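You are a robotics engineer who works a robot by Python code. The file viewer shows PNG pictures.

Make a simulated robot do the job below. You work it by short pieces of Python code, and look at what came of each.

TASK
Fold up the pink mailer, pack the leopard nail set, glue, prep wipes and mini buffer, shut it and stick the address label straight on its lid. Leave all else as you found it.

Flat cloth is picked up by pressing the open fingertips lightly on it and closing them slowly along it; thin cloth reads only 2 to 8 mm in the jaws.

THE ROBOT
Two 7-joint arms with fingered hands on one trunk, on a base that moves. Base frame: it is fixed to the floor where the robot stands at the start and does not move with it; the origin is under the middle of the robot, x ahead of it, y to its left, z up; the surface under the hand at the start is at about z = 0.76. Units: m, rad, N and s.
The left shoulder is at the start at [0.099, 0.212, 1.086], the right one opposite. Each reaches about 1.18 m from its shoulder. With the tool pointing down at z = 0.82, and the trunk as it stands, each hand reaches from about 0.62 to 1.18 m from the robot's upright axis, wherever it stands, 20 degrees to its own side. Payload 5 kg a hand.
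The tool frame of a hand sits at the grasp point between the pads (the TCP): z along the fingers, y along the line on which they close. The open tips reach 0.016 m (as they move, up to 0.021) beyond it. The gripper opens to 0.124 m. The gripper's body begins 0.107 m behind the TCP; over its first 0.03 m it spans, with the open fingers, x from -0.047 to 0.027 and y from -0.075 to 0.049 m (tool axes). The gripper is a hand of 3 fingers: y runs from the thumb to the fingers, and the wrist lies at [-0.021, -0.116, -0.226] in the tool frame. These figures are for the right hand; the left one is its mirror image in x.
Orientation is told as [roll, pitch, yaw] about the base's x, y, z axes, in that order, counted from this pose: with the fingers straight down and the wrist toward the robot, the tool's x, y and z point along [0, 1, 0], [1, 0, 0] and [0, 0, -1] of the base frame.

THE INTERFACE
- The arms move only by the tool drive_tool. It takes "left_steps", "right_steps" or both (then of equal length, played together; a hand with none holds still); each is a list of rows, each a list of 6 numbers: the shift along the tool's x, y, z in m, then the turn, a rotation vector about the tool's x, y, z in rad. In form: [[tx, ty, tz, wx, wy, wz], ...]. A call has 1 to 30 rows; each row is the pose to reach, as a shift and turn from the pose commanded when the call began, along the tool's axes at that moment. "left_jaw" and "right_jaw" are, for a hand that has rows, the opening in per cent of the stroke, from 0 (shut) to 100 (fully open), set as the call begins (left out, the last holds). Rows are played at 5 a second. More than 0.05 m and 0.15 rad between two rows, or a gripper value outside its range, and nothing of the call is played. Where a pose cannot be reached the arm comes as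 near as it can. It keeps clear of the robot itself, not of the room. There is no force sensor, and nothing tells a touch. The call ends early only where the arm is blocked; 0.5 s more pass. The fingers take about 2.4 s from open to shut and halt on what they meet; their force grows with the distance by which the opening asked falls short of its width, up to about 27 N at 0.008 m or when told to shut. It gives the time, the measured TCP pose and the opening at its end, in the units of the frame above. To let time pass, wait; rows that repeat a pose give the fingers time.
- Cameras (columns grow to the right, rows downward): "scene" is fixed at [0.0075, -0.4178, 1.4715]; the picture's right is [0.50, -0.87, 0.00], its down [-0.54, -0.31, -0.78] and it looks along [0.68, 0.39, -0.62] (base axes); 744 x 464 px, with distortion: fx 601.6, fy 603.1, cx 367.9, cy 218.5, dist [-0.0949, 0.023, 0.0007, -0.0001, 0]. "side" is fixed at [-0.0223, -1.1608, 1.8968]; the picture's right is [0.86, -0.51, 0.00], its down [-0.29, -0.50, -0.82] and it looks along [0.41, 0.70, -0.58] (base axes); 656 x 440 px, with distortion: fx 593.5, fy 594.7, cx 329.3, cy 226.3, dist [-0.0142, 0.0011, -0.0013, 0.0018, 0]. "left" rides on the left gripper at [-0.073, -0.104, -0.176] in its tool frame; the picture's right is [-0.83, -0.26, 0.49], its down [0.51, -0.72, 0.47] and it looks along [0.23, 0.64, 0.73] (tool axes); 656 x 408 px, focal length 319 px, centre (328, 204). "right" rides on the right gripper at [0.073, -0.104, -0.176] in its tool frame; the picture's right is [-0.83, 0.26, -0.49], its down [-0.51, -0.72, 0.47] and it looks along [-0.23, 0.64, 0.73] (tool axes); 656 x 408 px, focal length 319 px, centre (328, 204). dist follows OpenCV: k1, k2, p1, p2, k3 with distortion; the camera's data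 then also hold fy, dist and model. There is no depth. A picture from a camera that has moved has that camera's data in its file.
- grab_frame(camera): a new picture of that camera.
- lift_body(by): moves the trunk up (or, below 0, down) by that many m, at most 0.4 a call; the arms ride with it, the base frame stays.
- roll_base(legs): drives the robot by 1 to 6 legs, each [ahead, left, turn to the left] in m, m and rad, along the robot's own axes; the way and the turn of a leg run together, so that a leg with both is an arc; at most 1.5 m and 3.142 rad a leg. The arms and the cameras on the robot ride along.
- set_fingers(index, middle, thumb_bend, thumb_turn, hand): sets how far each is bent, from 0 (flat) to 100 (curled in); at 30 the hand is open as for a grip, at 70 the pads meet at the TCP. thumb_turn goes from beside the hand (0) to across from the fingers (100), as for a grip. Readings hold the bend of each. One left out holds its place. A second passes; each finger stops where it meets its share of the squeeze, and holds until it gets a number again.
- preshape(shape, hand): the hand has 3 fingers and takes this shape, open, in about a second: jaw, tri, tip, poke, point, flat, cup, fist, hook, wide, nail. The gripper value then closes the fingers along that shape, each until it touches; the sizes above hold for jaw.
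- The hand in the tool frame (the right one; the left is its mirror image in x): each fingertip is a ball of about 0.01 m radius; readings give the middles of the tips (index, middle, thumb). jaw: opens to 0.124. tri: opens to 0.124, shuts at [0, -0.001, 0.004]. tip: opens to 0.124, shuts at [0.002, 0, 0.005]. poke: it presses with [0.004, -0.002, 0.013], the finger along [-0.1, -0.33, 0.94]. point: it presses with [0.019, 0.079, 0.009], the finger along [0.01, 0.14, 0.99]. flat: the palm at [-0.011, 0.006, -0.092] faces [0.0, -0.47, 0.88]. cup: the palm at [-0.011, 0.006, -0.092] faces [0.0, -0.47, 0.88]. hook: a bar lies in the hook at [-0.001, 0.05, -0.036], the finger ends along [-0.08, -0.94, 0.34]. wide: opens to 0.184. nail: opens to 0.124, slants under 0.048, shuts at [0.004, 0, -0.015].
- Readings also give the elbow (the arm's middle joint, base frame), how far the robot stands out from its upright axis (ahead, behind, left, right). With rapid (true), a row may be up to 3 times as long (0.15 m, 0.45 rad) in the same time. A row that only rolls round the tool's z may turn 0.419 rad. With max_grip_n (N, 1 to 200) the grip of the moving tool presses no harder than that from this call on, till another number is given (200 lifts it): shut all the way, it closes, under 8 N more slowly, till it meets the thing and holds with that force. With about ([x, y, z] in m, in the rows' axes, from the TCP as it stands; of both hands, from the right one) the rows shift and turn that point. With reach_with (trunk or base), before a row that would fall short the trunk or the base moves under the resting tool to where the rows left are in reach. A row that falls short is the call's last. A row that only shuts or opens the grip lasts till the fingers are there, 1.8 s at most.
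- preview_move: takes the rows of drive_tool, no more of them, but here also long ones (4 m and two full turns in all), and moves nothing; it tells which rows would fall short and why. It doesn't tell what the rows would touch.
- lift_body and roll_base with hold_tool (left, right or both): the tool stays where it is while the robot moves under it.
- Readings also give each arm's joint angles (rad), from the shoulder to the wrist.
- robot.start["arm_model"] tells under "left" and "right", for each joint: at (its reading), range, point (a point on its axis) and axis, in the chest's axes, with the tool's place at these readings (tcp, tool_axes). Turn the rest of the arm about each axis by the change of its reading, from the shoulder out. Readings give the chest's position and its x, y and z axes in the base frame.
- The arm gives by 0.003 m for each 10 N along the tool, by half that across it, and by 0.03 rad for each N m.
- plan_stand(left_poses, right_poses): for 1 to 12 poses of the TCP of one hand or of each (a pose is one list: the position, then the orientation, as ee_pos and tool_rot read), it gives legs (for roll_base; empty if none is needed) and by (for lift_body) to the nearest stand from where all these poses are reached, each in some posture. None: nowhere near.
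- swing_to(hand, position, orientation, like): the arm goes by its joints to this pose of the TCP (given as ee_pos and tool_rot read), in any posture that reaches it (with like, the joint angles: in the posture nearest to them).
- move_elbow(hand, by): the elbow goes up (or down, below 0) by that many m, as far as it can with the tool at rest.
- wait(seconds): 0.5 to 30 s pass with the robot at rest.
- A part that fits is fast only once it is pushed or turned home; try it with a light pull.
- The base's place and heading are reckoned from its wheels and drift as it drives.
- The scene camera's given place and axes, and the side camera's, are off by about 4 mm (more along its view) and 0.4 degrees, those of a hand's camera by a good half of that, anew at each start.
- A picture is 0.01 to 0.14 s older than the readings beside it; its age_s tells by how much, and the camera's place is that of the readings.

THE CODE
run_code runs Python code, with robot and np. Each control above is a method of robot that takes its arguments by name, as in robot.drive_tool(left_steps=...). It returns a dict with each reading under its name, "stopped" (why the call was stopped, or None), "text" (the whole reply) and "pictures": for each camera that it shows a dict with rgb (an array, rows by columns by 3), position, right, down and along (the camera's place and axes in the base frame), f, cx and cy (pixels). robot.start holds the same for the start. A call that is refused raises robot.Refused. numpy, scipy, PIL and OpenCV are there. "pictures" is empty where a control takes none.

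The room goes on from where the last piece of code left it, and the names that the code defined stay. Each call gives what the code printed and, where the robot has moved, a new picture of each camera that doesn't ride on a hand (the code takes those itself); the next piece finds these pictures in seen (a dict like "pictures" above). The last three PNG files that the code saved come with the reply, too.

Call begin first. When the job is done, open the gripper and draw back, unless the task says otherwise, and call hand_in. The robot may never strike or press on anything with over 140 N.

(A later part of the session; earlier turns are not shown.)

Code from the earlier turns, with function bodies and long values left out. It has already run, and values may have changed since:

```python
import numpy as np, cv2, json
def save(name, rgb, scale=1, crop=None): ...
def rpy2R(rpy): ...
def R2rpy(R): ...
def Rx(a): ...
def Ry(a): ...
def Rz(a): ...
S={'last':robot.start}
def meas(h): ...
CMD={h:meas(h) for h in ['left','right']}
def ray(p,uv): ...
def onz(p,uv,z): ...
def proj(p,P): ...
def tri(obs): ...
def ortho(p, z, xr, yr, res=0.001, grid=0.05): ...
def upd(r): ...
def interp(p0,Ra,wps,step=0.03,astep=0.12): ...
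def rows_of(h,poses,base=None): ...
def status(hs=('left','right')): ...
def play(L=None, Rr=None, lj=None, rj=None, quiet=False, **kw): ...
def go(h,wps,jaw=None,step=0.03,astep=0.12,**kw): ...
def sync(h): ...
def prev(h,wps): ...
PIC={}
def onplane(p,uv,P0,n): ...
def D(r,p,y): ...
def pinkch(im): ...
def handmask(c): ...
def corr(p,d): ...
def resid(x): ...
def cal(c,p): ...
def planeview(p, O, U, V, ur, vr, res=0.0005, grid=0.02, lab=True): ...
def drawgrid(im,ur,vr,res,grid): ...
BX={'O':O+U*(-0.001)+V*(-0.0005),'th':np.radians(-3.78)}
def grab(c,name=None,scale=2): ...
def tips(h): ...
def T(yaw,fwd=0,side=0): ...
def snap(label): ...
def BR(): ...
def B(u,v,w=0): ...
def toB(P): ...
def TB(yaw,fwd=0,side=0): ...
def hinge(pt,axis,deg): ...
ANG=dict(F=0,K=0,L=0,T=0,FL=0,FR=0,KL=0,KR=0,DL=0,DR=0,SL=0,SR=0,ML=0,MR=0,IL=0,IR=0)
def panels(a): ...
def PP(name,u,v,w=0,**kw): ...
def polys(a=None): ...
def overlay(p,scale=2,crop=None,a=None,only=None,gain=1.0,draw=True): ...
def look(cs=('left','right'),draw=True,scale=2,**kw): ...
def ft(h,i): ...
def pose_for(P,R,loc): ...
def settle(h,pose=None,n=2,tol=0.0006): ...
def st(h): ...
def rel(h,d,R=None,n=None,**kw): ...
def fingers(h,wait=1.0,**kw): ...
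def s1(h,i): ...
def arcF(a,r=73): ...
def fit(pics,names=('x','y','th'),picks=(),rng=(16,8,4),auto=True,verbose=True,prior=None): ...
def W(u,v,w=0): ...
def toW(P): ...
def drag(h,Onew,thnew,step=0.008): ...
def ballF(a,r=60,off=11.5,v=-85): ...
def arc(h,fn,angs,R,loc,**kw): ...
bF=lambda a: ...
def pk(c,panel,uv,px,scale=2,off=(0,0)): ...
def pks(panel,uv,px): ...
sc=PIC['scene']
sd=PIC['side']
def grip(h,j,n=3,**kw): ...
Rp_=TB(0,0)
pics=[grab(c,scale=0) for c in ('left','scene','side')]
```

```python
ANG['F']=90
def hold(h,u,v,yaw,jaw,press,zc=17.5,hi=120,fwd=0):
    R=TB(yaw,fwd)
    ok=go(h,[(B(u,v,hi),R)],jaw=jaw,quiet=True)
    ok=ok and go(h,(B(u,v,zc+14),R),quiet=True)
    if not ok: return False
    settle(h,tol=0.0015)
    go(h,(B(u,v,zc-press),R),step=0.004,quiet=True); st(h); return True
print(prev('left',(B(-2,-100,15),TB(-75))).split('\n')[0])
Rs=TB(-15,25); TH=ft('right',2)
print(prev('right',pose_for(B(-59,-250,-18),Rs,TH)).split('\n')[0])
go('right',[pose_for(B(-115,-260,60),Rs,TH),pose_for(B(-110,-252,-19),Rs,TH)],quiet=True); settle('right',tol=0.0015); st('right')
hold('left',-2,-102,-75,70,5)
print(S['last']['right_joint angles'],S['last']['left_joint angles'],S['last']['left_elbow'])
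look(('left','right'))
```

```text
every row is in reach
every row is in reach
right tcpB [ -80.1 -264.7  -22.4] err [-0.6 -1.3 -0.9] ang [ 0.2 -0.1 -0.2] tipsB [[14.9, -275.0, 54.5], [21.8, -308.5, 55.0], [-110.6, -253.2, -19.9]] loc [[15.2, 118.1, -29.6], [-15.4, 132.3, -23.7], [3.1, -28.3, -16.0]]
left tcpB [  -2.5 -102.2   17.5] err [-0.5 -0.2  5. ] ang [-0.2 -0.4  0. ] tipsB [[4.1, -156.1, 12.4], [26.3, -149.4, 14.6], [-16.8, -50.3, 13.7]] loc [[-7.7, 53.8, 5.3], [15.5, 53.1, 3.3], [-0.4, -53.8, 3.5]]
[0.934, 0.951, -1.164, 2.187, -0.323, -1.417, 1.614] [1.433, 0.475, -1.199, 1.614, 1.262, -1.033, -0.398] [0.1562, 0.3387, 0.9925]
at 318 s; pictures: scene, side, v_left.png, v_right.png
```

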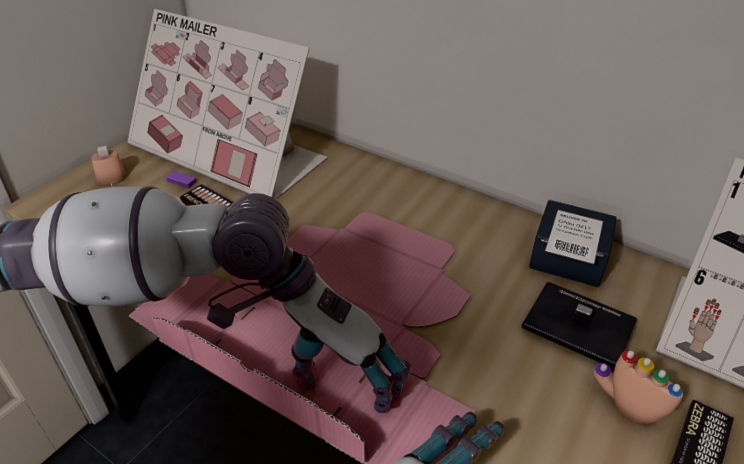

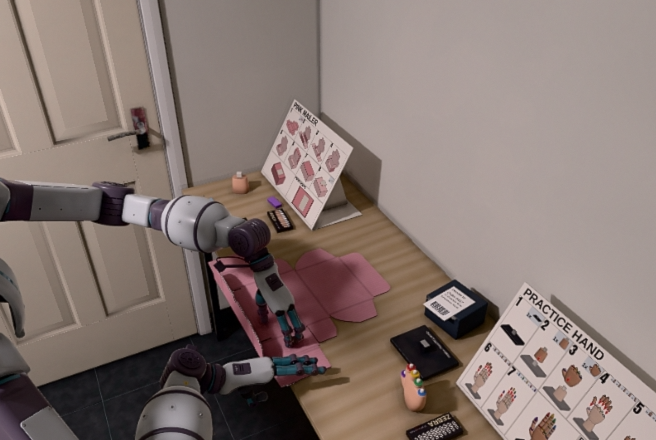

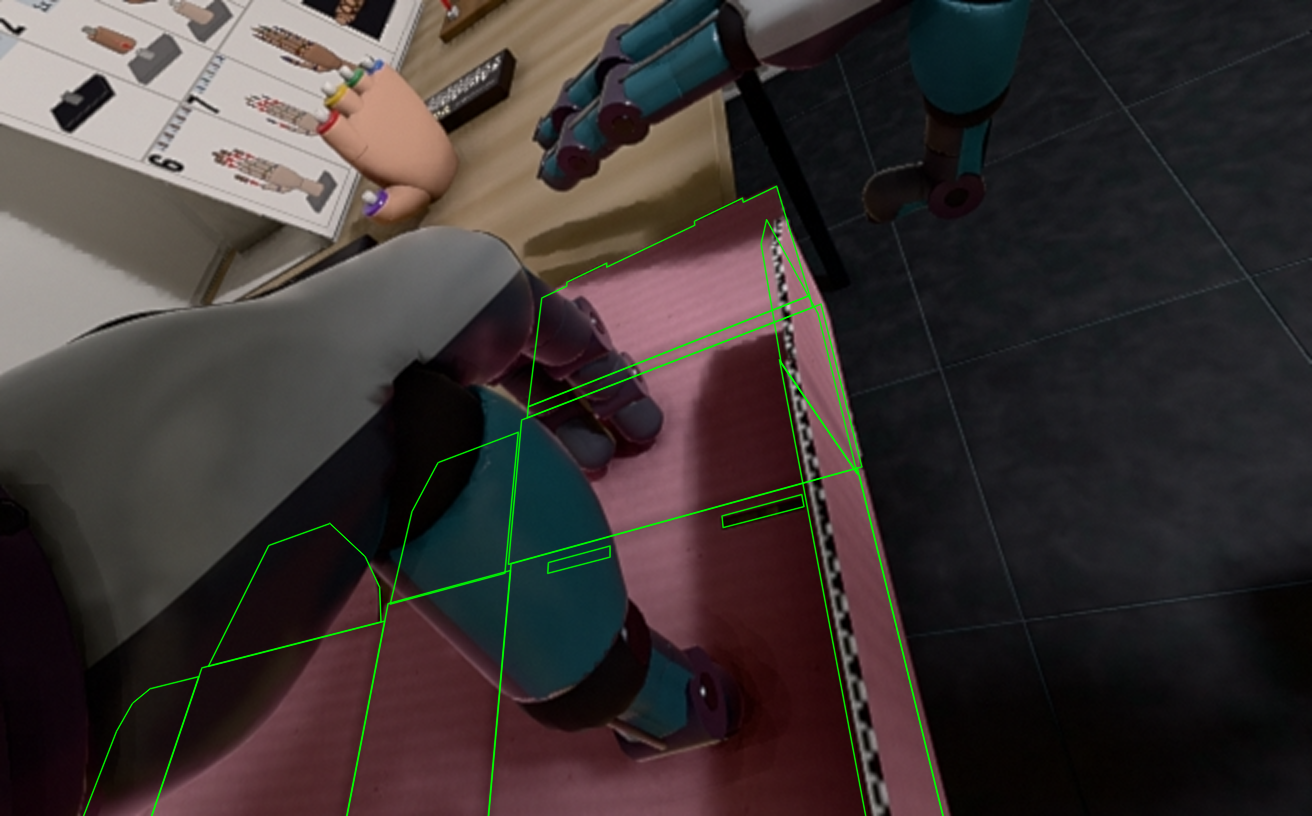

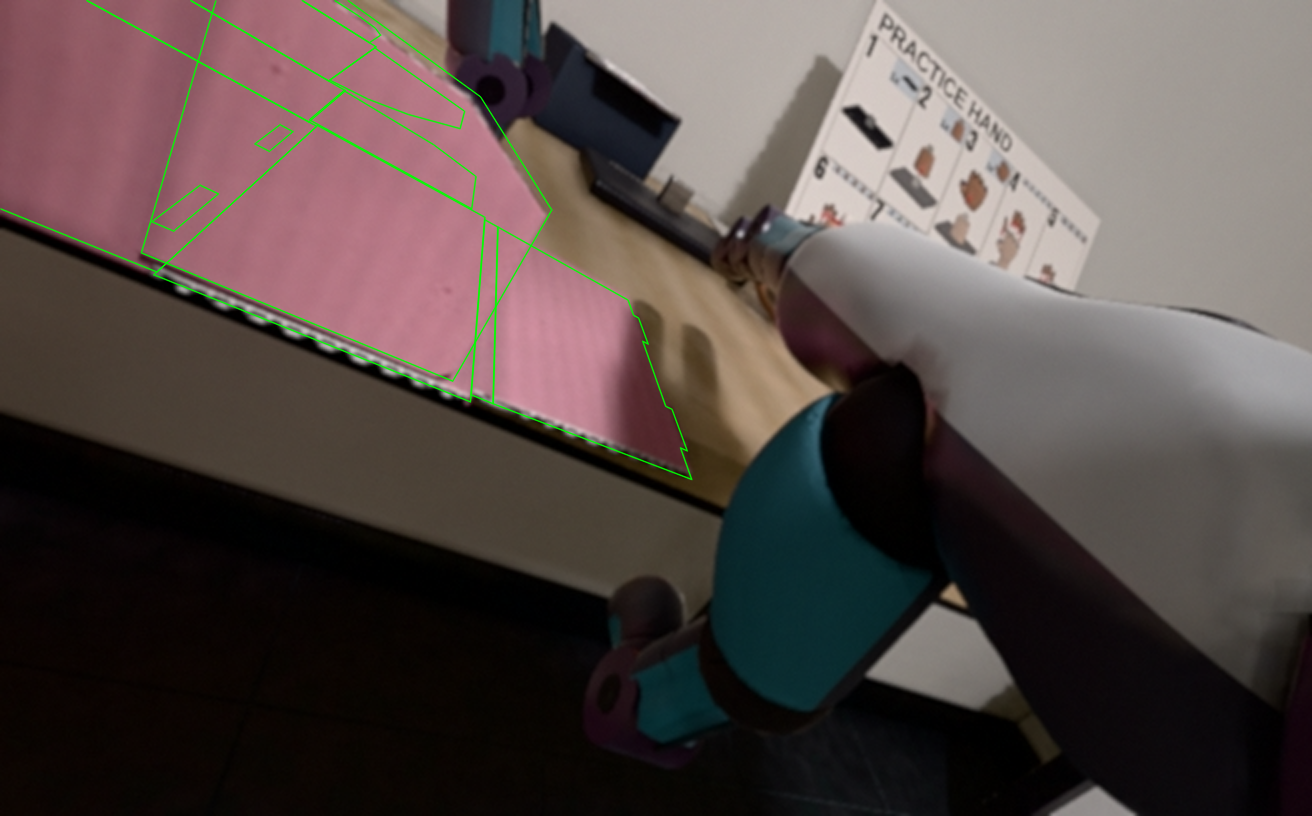

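```python
bI=lambda a: PP('IR',-58,-250,-11.8,MR=a/2,IR=a/2)
go('right',pose_for(B(-59,-250,-17),Rs,TH),step=0.012,quiet=True); s1('right',2)
arc('right',bI,np.arange(0,101,6),Rs,TH); s1('right',2)
ANG['MR']=ANG['IR']=47
p1=grab('left',scale=0); i1=overlay(p1,2,(200,0,520,300)); p1=grab('right',scale=0); i3=overlay(p1,2,(100,100,420,400))
arc('right',bI,np.arange(90,9,-10),Rs,TH); s1('right',2)
upd(robot.wait(seconds=1))
ANG['MR']=ANG['IR']=15
p2=grab('left',scale=0); i2=overlay(p2,2,(200,0,520,300)); p2=grab('right',scale=0); i4=overlay(p2,2,(100,100,420,400))
save('z.png',np.vstack([np.hstack([i1,i2]),np.hstack([i3,i4])]))
```

```text
right cmd tip [ -59. -250.  -17.] tip [ -59.  -249.   -16.8] err [0.  1.  0.2] loc [  3.1 -28.3 -16. ]
right cmd tip [ -59.5 -199.8   60. ] tip [ -60.3 -198.2   59.4] err [-0.8  1.7 -0.5] loc [  1.8 -29.7 -15.8]
right cmd tip [ -58.8 -251.9   -1.5] tip [ -59.3 -252.4   -2. ] err [-0.6 -0.4 -0.5] loc [  2.2 -28.8 -16.2]
at 326 s; pictures: scene, side, z.png
```

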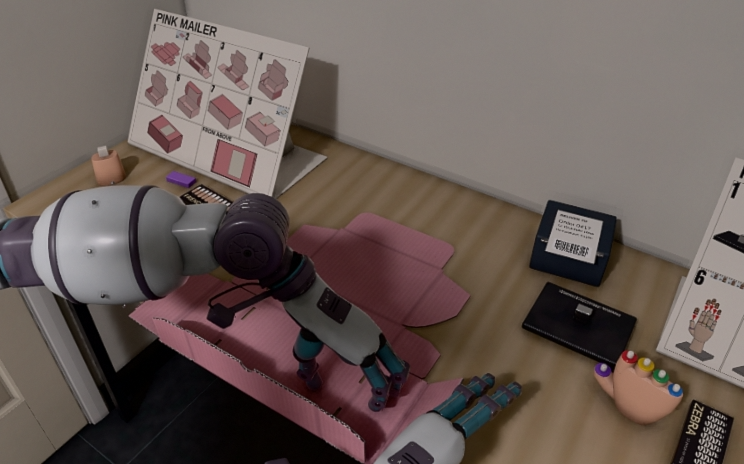

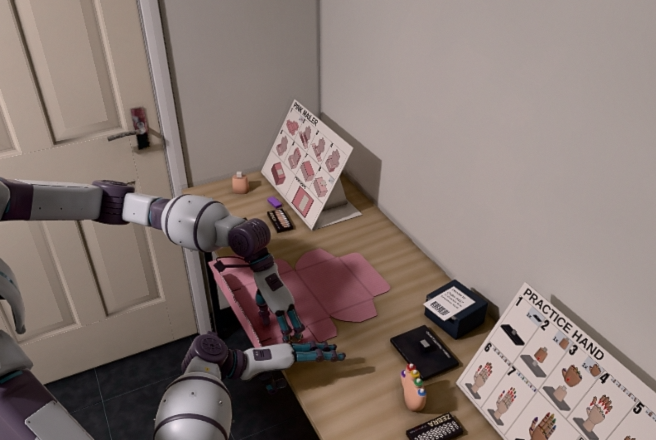

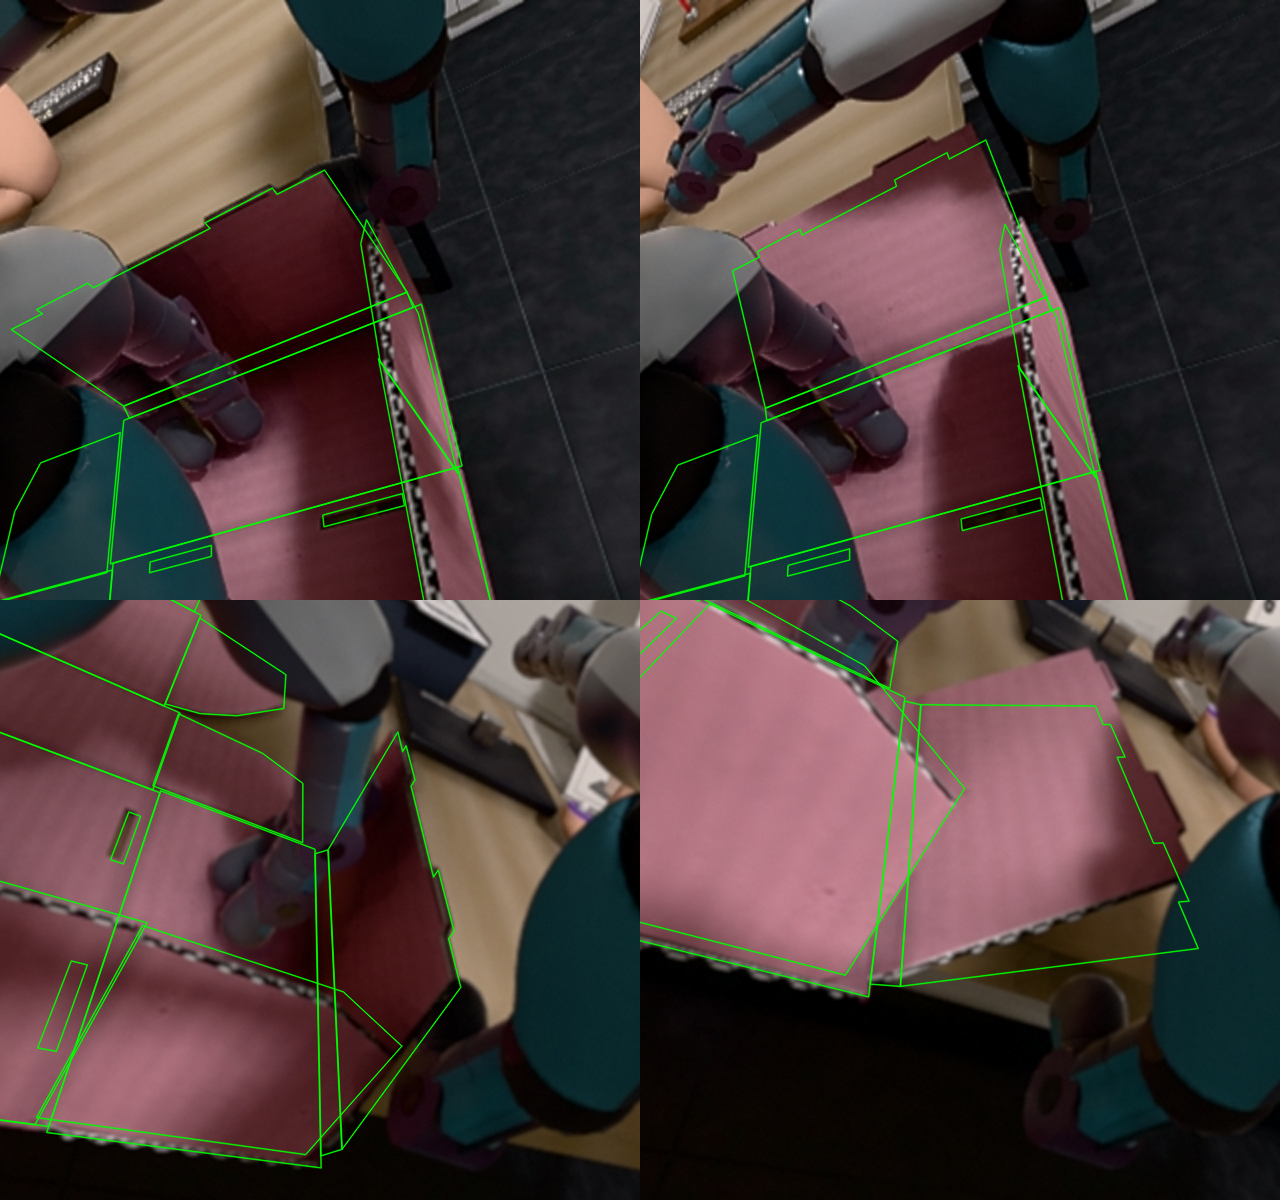

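```python
fit([],('MR','IR'),picks=[pk('right','IR',(69,-266.5),(1088-640,650-600),2,(100,100)),pk('left','IR',(-69,-266.5),(968-640,125),2,(200,0)),pk('right','MR',(-72,-195),(897-640,972-600),2,(100,100))],auto=False)
go('right',[pose_for(B(-110,-255,0),Rs,TH),(B(-130,-300,130),TB(0,15))],quiet=True)
upd(robot.preshape(shape='jaw',hand='right'))
go('left',[(B(-2,-102,130),TB(-75)),(B(-110,260,130),TB(0,20))],quiet=True)
upd(robot.preshape(shape='nail',hand='left')); grip('left',30,n=4)
fingers('left',2.5,index=0,middle=0)
go('right',(B(-2,0,140),TB(55)),quiet=True,jaw=70)
pics=[grab(c,scale=0) for c in ('left','right','scene','side')]
fit(pics,('x','y','th'),rng=(12,6,3)); print(toW(BX['O']),S['last']['left_elbow'])
RsL=TB(10,25); THL=ft('left',2)
print(prev('left',pose_for(B(-59,250,-18),RsL,THL)).split('\n')[0]); print(prev('right',(B(-2,102,15),TB(70))).split('\n')[0])
look(('left','right'))
```

```text
fit {'MR': 55.7, 'IR': -9.5} n {} med 2.02 picks [ 1.8 -0.1  0.9 -0.8 -0.5  0.2]
left gap 0.0374 loc [[-4.1, 28.8, -15.1], [13.5, -4.0, -57.4], [-3.5, -28.7, -15.8]]
left bend [1.0, 20.0, 47.0, 100.0] loc [[-16.1, 118.1, -29.9], [15.1, 95.4, -9.5], [-2.5, -29.1, -16.0]]
fit {'x': 429.1, 'y': -33.6, 'th': -2.7} n {'F': 13, 'L': 7, 'T': 76, 'KL': 30, 'DL': 46, 'SL': 6, 'IL': 78, 'KR': 13, 'DR': 52, 'base': 9, 'SR': 4, 'IR': 9, 'K': 1, 'MR': 6} med 0.73 picks []
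[-153.2035  -17.6714    0.    ] [-0.1318, 0.6024, 1.1025]
every row is in reach
every row is in reach
at 344 s; pictures: scene, side, v_left.png, v_right.png
```

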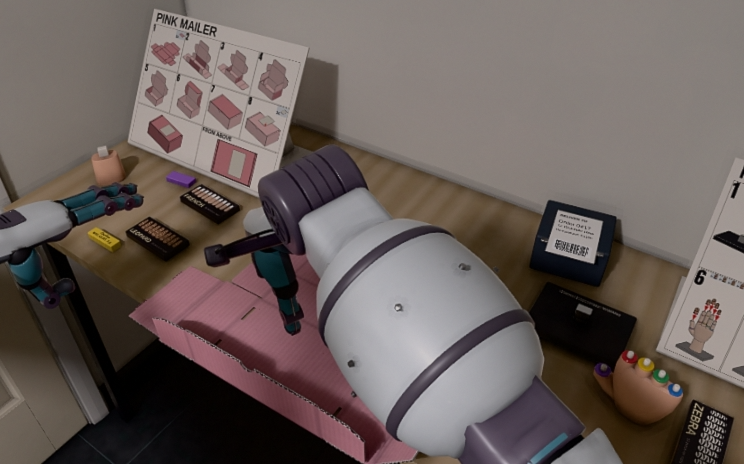

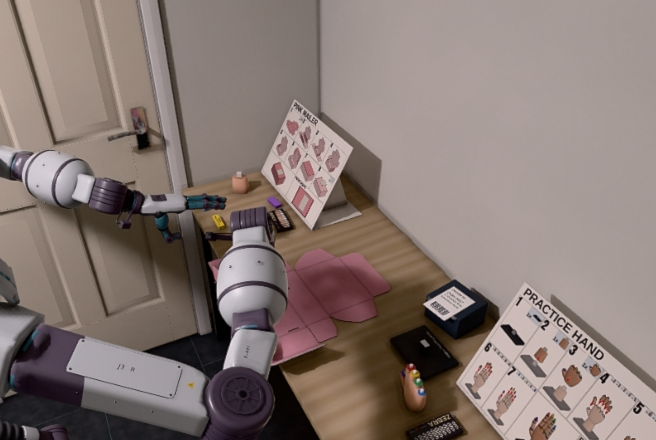

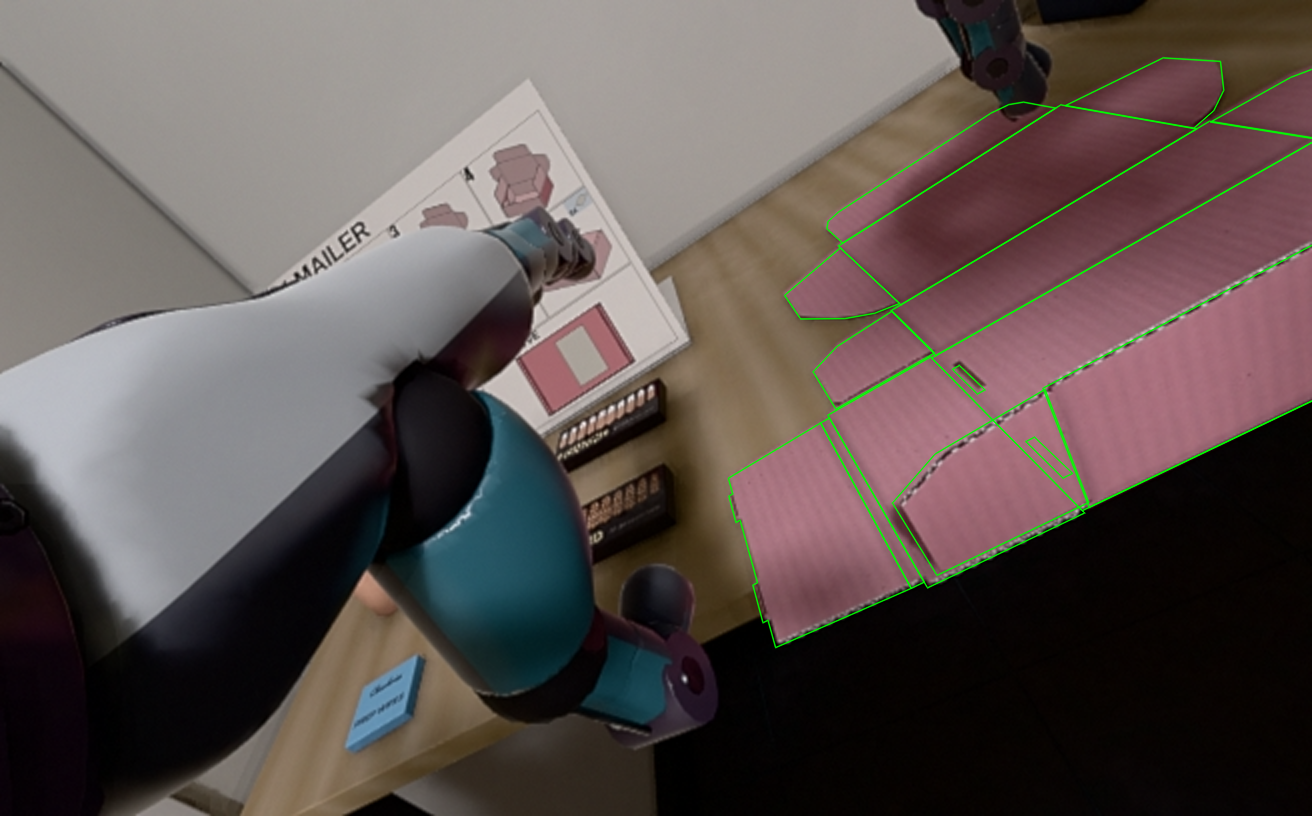

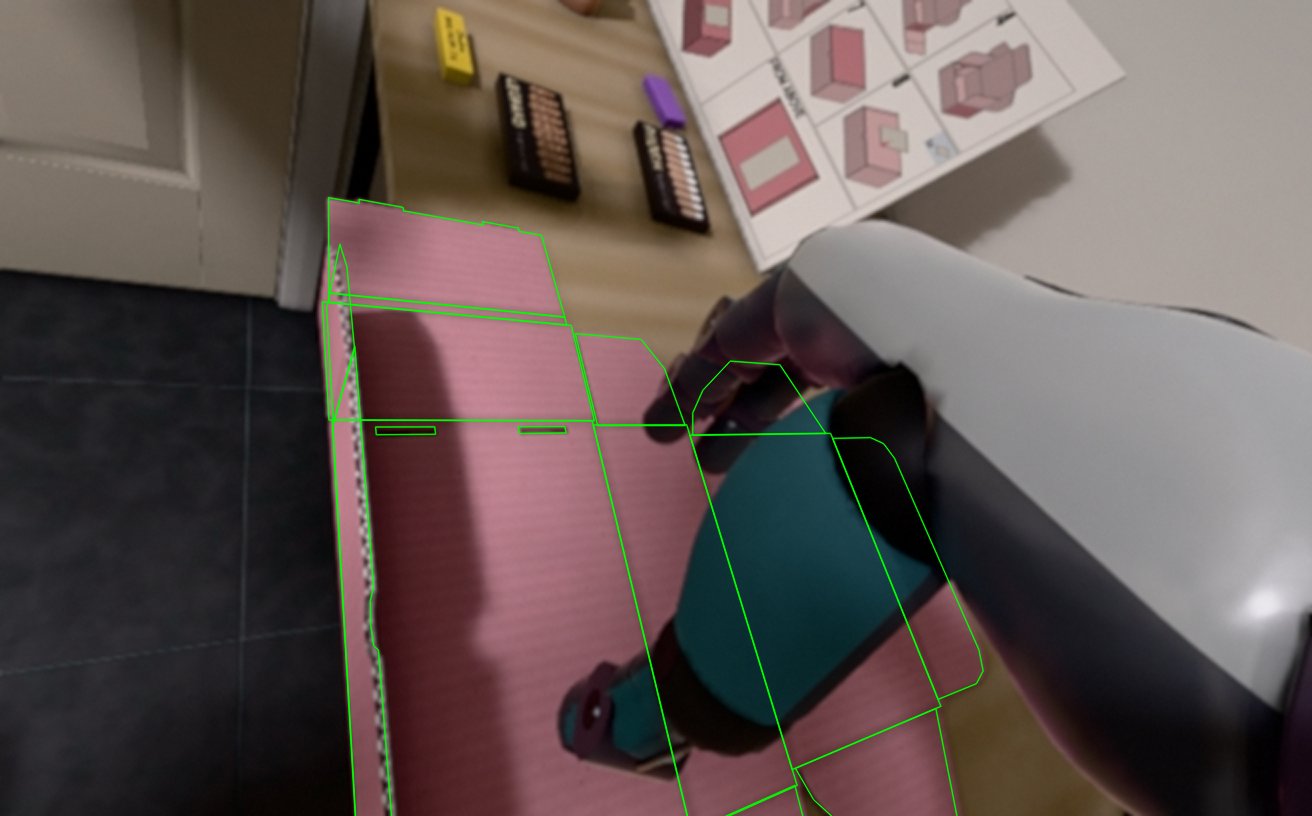

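```python
ANG['MR']=40; ANG['IR']=7
RsL=TB(8,25); THL=ft('left',2)
go('left',[pose_for(B(-118,258,60),RsL,THL),pose_for(B(-110,252,-19),RsL,THL)],quiet=True); settle('left',tol=0.0015); st('left'); print(S['last']['left_elbow'])
hold('right',-2,102,72,70,5,zc=15.5)
bIL=lambda a: PP('IL',-58,250,-11.8,ML=a/2,IL=a/2)
go('left',pose_for(B(-59,250,-17),RsL,THL),step=0.012,quiet=True); s1('left',2)
arc('left',bIL,np.arange(0,79,6),RsL,THL); s1('left',2)
ANG['ML']=ANG['IL']=38
p1=grab('left',scale=0); i1=overlay(p1,2,(236,100,556,400)); p1=grab('right',scale=0); i3=overlay(p1,2,(136,0,456,300))
arc('left',bIL,np.arange(70,9,-10),RsL,THL); s1('left',2)
upd(robot.wait(seconds=1))
ANG['ML']=ANG['IL']=15
p2=grab('left',scale=0); i2=overlay(p2,2,(236,100,556,400)); p2=grab('right',scale=0); i4=overlay(p2,2,(136,0,456,300))
save('z.png',np.vstack([np.hstack([i1,i2]),np.hstack([i3,i4])]))
```

```text
left tcpB [-77.9 258.9 -20.9] err [-0.3 -0.2  0.3] ang [-0.4 -0.1  0.4] tipsB [[17.7, 257.2, 56.3], [26.8, 290.1, 56.5], [-110.3, 251.6, -18.7]] loc [[-16.1, 118.1, -29.9], [15.1, 130.7, -24.5], [-2.5, -29.1, -16.0]]
[-0.1315, 0.5504, 0.9909]
right tcpB [ -1.6 103.4  17.4] err [0.4 1.4 6.9] ang [ 0.2 -0.3  0.4] tipsB [[6.1, 157.1, 12.3], [28.7, 148.6, 14.1], [-17.9, 52.0, 12.7]] loc [[8.9, 53.5, 5.3], [-15.2, 52.2, 3.6], [-0.1, -54.0, 4.4]]
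left cmd tip [-59. 250. -17.] tip [-57.2 252.3 -16.4] err [1.8 2.5 0.6] loc [ -2.5 -29.1 -16. ]
left cmd tip [-58.7 216.8  54.6] tip [-57.3 219.3  55.5] err [1.5 2.5 1. ] loc [ -2.1 -30.1 -15.5]
left cmd tip [-59.1 249.8  -1.1] tip [-58.2 253.1  -1. ] err [0.9 3.4 0.1] loc [ -3.7 -30.1 -16.9]
at 361 s; pictures: scene, side, z.png
```

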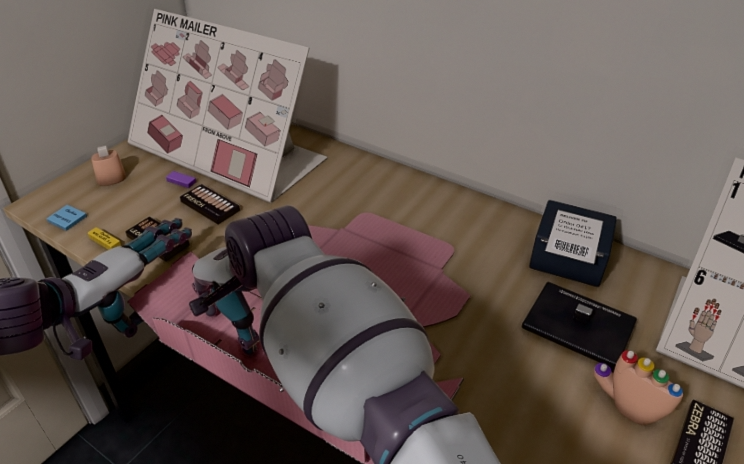

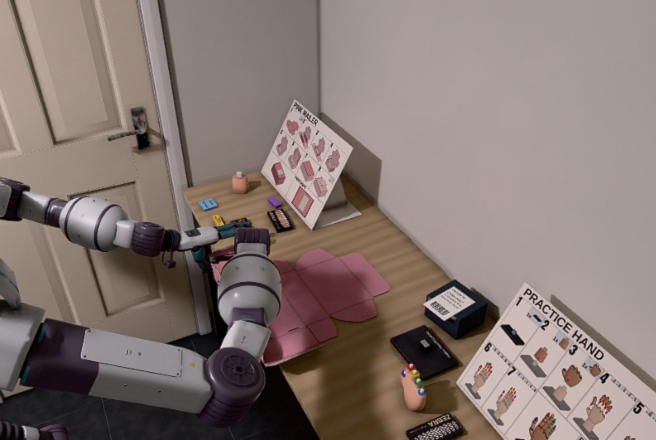

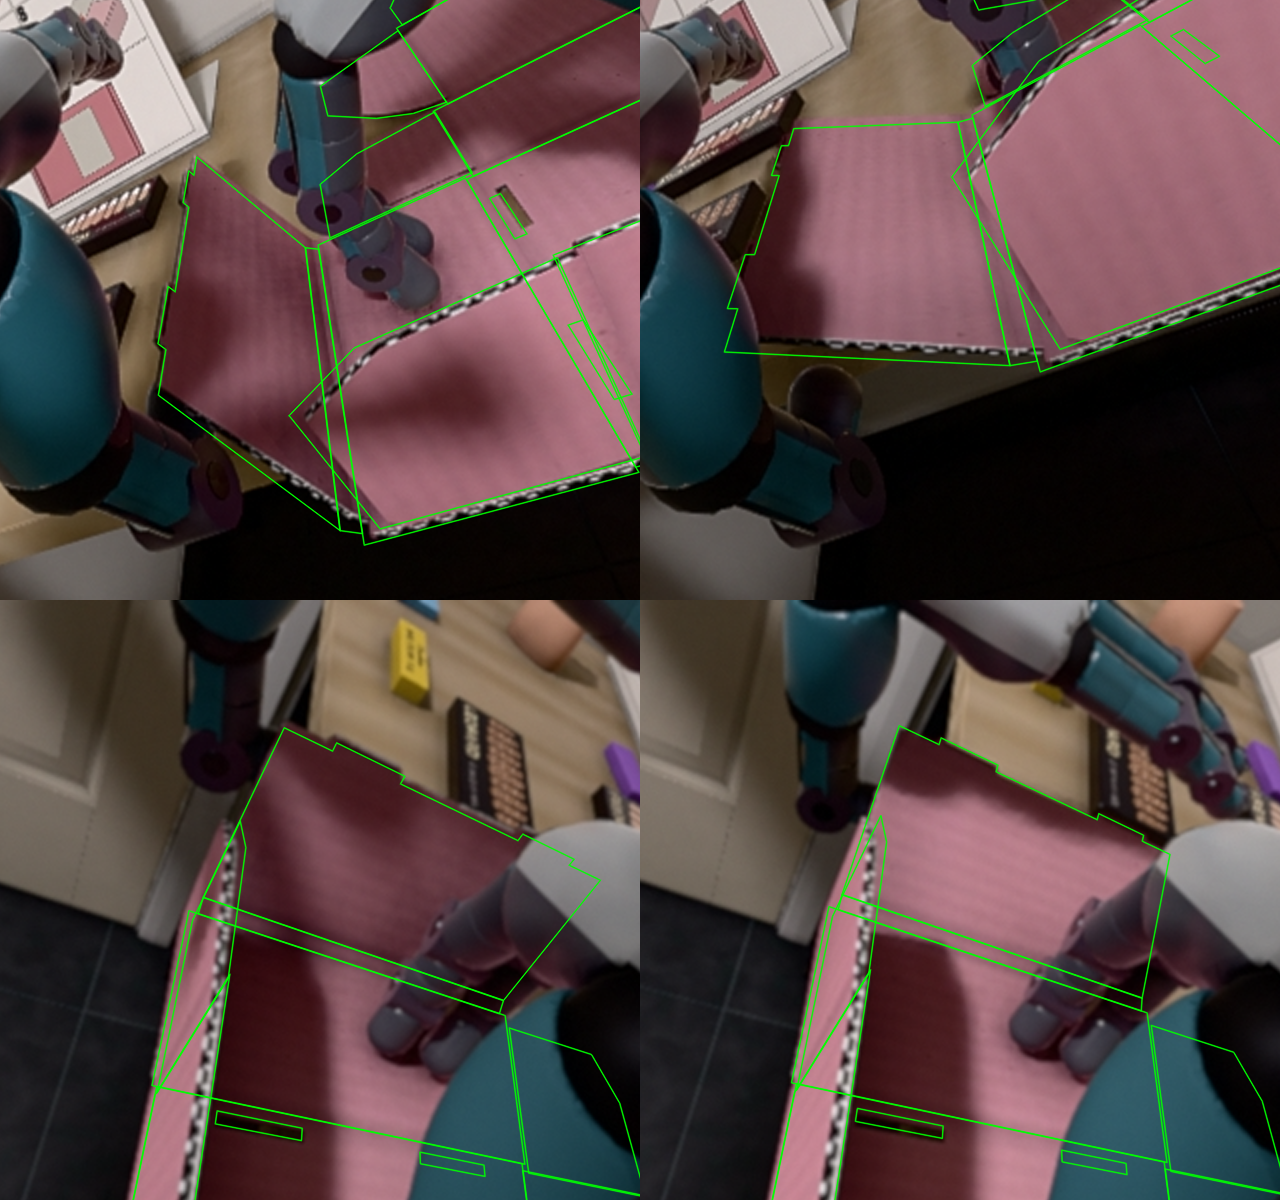

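```python
ANG['ML']=25; ANG['IL']=6
go('left',[pose_for(B(-115,255,0),RsL,THL),(B(-125,250,125),TB(-10,10))],quiet=True)
upd(robot.preshape(shape='jaw',hand='left'))
go('right',[(B(-2,102,140),TB(72)),(B(200,-90,150),TB(10))],quiet=True)
upd(robot.preshape(shape='hook',hand='right')); upd(robot.wait(seconds=1.5)); print(S['last']['right_fingertips'])
go('left',(B(-74,50,125),TB(0,0)),quiet=True,jaw=35)
pics=[grab(c,scale=0) for c in ('left','right','scene','side')]
fit(pics,('x','y','th'),rng=(12,6,3)); print(toW(BX['O']),S['last']['left_elbow'],S['last']['left_joint angles'])
look(('left','right'))
```

```text
[[0.0124, 0.0423, -0.0203], [-0.0155, 0.0476, -0.0121], [0.0623, 0.0591, -0.0509]]
fit {'x': 428.0, 'y': -36.1, 'th': -2.3} n {'base': 23, 'F': 30, 'L': 8, 'T': 105, 'DL': 44, 'IL': 34, 'KR': 38, 'DR': 71, 'SR': 9, 'IR': 36, 'K': 1, 'FL': 1, 'KL': 9, 'MR': 10} med 1.07 picks []
[-154.0906  -20.2027    0.    ] [0.0753, 0.4307, 0.9764] [1.269, 0.7, -0.965, 2.197, 0.517, -1.627, 1.065]
at 373 s; pictures: scene, side, v_left.png, v_right.png
```

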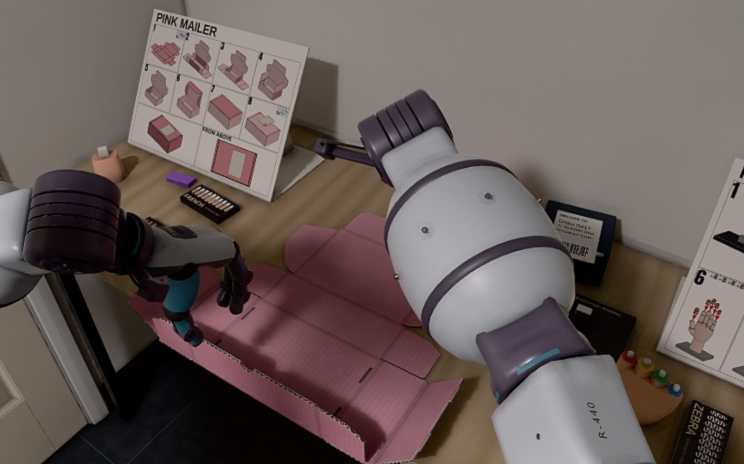

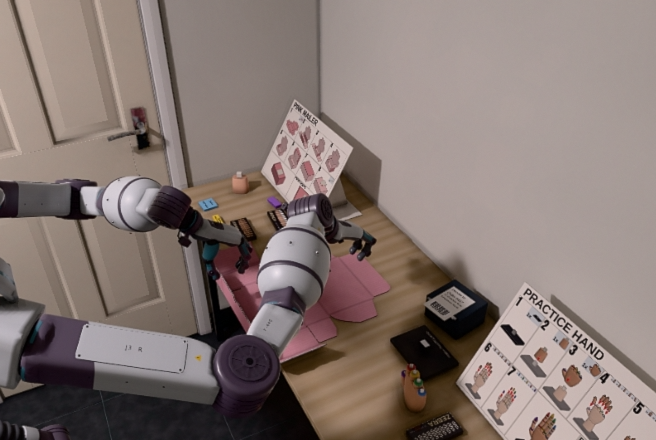

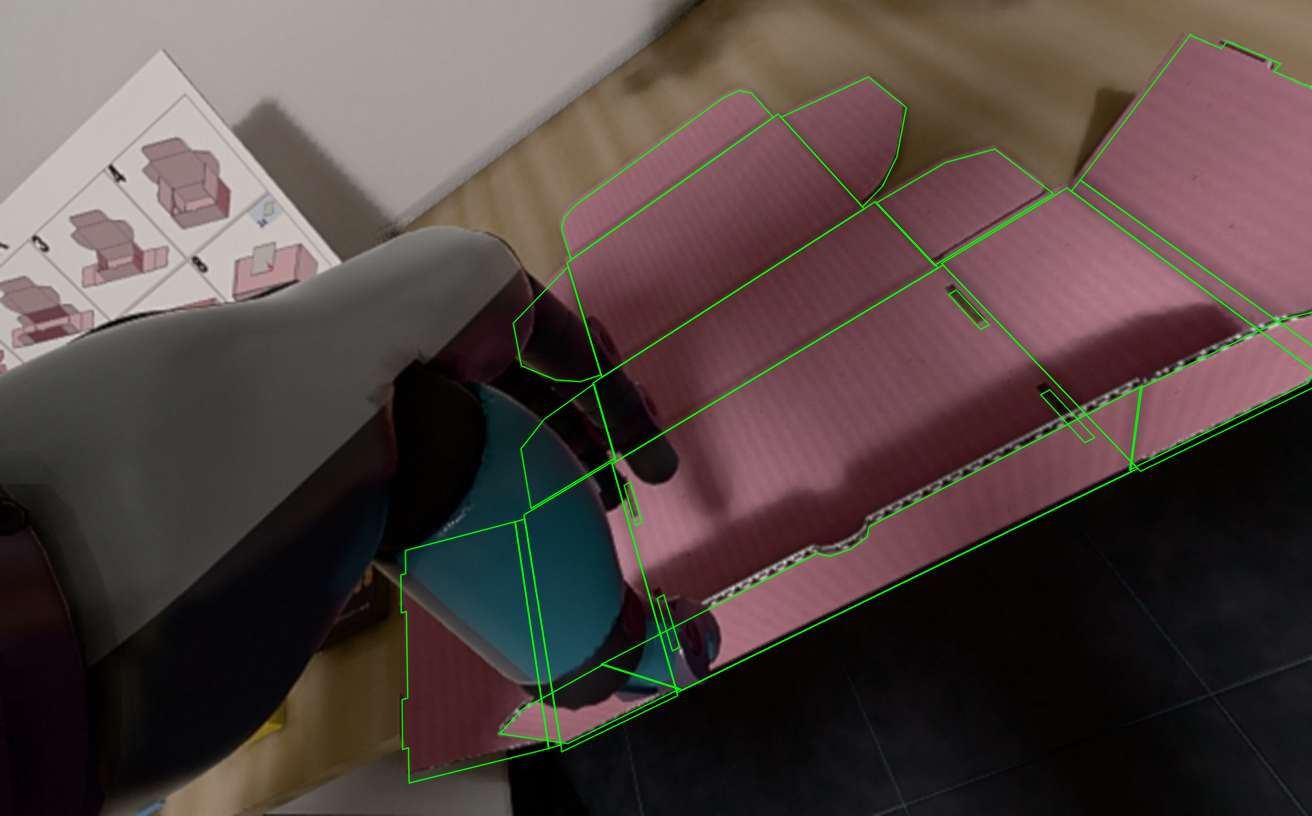

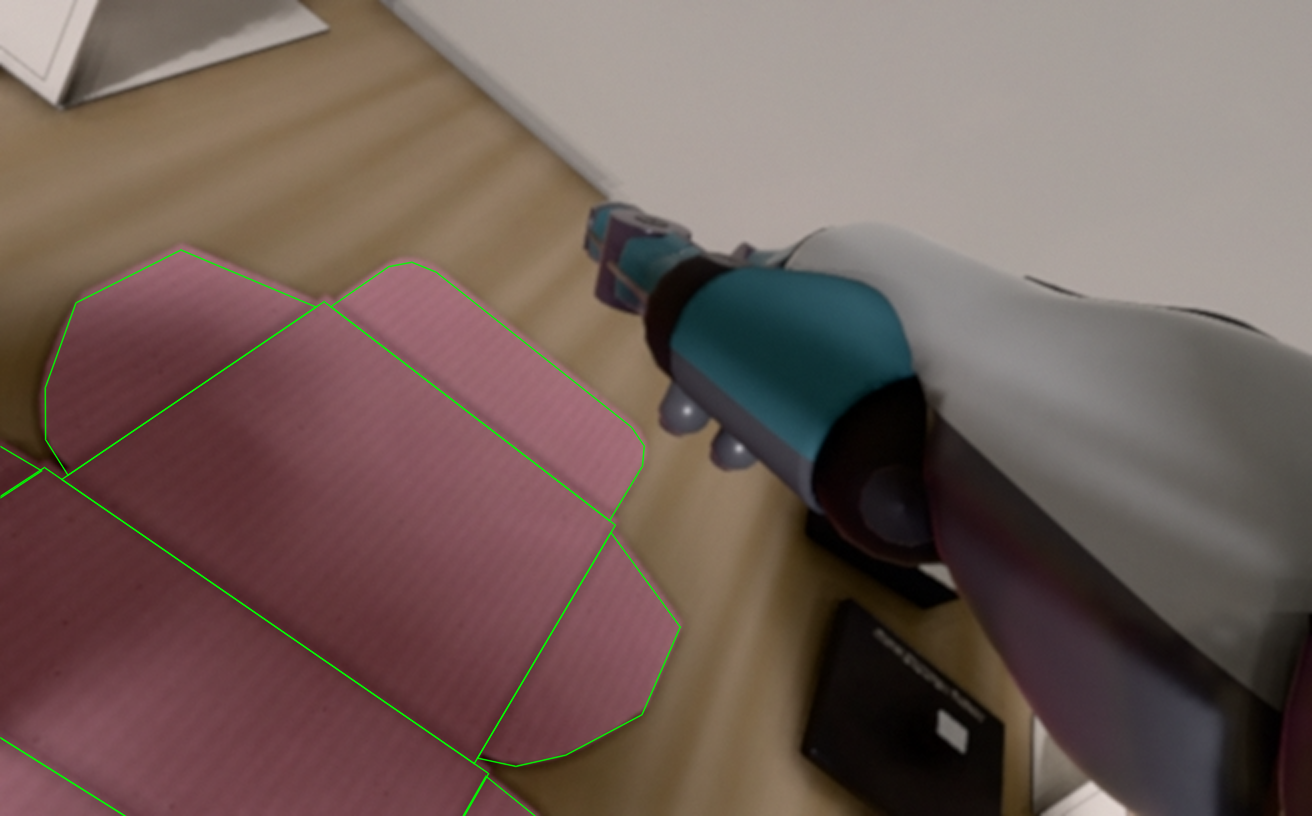

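```python
Rh=TB(0,0); HK=ft('right',1)
go('right',[pose_for(B(395,-62,90),Rh,HK),pose_for(B(395,-62,24),Rh,HK)],quiet=True); settle('right',tol=0.0015); st('right'); print(S['last']['right_elbow'])
settle('left',tol=0.0015); go('left',(B(-74,50,52),TB(0,0)),quiet=True); st('left')
grip('left',0,max_grip_n=12)
pL0,RL0=CMD['left']; piv=B(-32,0,-2)
def seesaw(a):
    dR=BR()@Ry(-a)@BR().T
    return (piv+dR@(pL0-piv),RL0)
play(L=[seesaw(a) for a in (2,4,6,8,10,11)],quiet=True); st('left')
look(('right','side'))
```

```text
right tcpB [347.3 -46.4  10.6] err [-0.1  0.1 -1.3] ang [-0.3  0.2  0.1] tipsB [[389.7, -33.8, 30.7], [395.0, -61.8, 22.6], [406.4, 16.3, 61.0]] loc [[12.4, 42.3, -20.3], [-15.5, 47.6, -12.1], [62.3, 59.1, -50.9]]
[0.2481, -0.2592, 1.0769]
left tcpB [-74.8  49.7  52.5] err [-0.8 -0.3  0.5] ang [ 0.   0.4 -0. ] tipsB [[-44.1, 40.5, 47.5], [-43.6, 64.8, 47.6], [-107.5, 49.8, 49.8]] loc [[-9.2, 30.7, 4.8], [15.1, 31.2, 4.7], [0.1, -32.7, 2.9]]
left gap 0.0024 loc [[-8.3, 6.1, 4.1], [15.4, 6.7, 4.1], [0.2, -12.7, 2.5]]
left tcpB [-84.8  48.4  45.1] err [-1.3 -1.6  2.1] ang [ 0.   0.3 -0.2] tipsB [[-78.8, 40.1, 41.0], [-78.1, 63.8, 41.0], [-97.5, 48.6, 42.7]] loc [[-8.3, 6.1, 4.1], [15.4, 6.7, 4.1], [0.2, -12.7, 2.5]]
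at 384 s; pictures: scene, side, v_right.png, v_side.png
```

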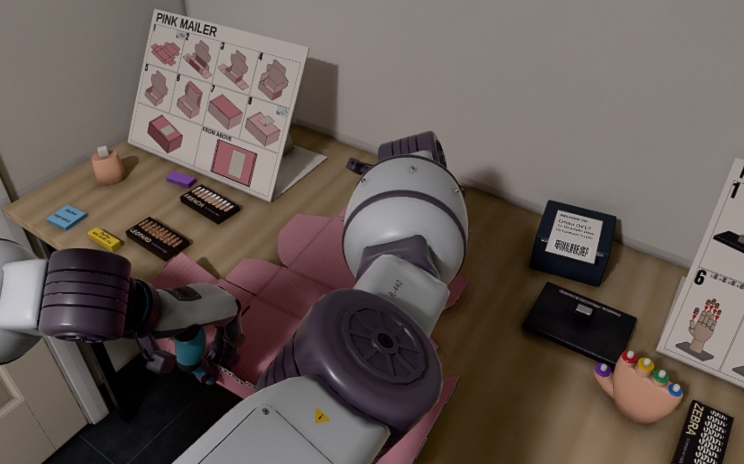

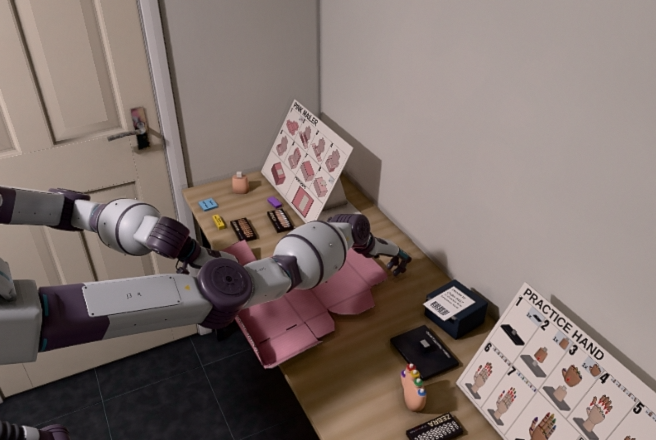

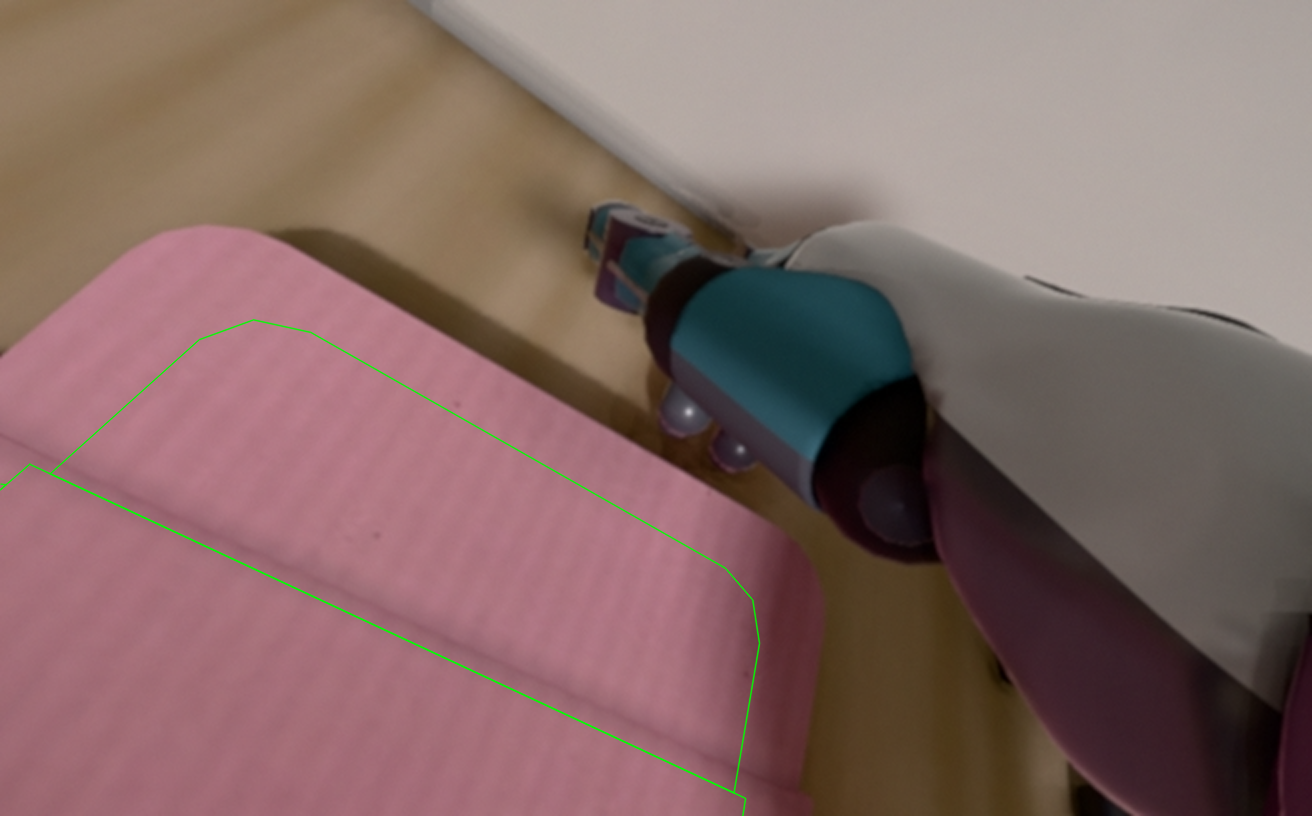

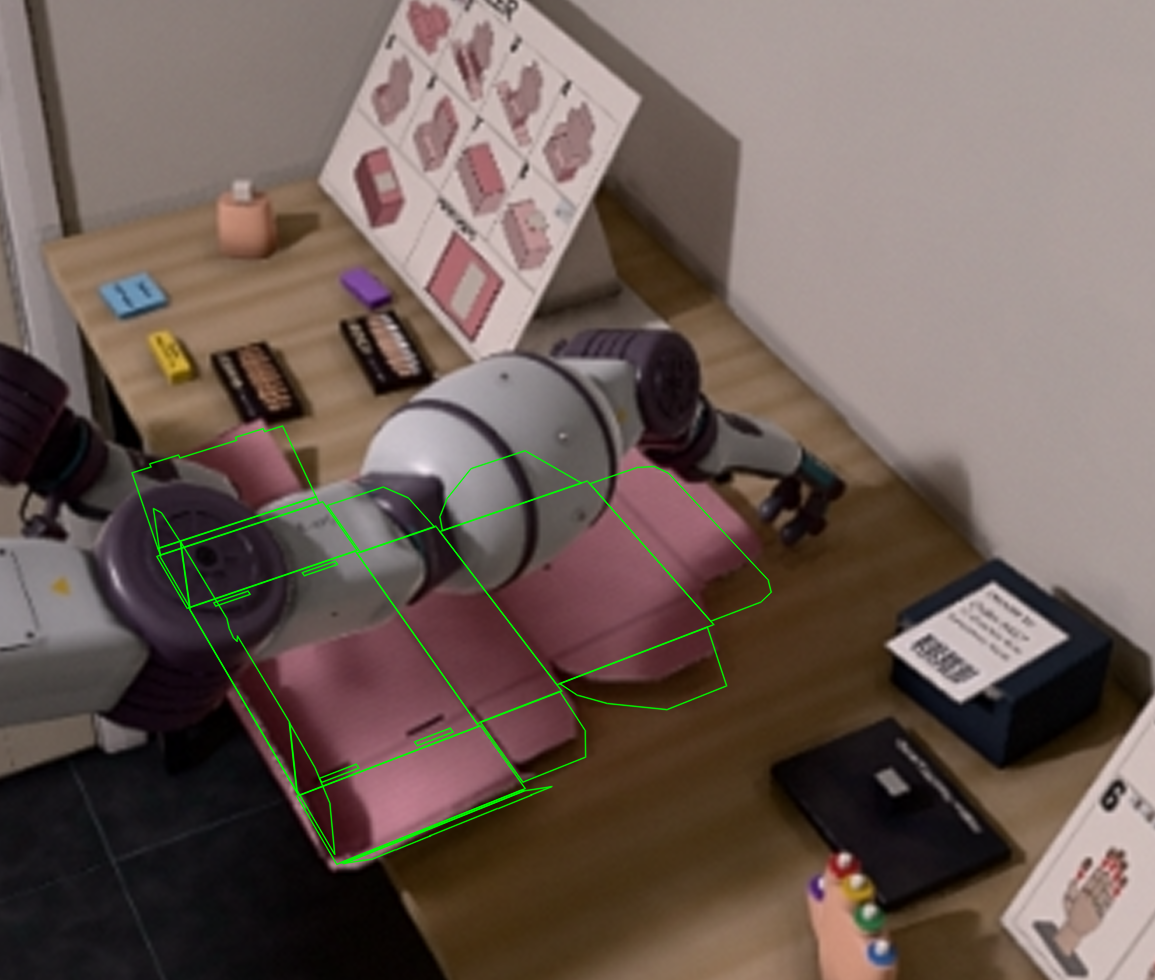

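```python
fingers('right',1.5,thumb_bend=0,thumb_turn=0)
p=grab('right',scale=0); sd=grab('side',scale=0)
for z in (0.795,0.805,0.815): print(z,toB(onz(p,[[420/2,310/2],[720/2,500/2]],z)).round(0).tolist())
print(S['last']['right_joint angles']); st('right')
```

```text
right bend [59.0, 52.0, 15.0, 2.0] loc [[12.4, 42.3, -20.3], [-15.5, 47.6, -12.1], [133.1, -50.6, -106.8]]
0.795 [[362.0, 53.0, 34.0], [359.0, -54.0, 34.0]]
0.805 [[354.0, 51.0, 44.0], [351.0, -48.0, 44.0]]
0.815 [[346.0, 49.0, 54.0], [344.0, -43.0, 54.0]]
[1.688, 0.033, -1.141, 0.478, 0.689, -0.867, 0.597]
right tcpB [347.3 -46.1  10.9] err [-0.1  0.4 -1. ] ang [-0.3  0.1  0.3] tipsB [[389.6, -33.4, 31.0], [395.0, -61.3, 23.0], [296.2, 87.3, 117.0]] loc [[12.4, 42.3, -20.3], [-15.5, 47.6, -12.1], [133.1, -50.6, -106.8]]
at 386 s; pictures: scene, side
```

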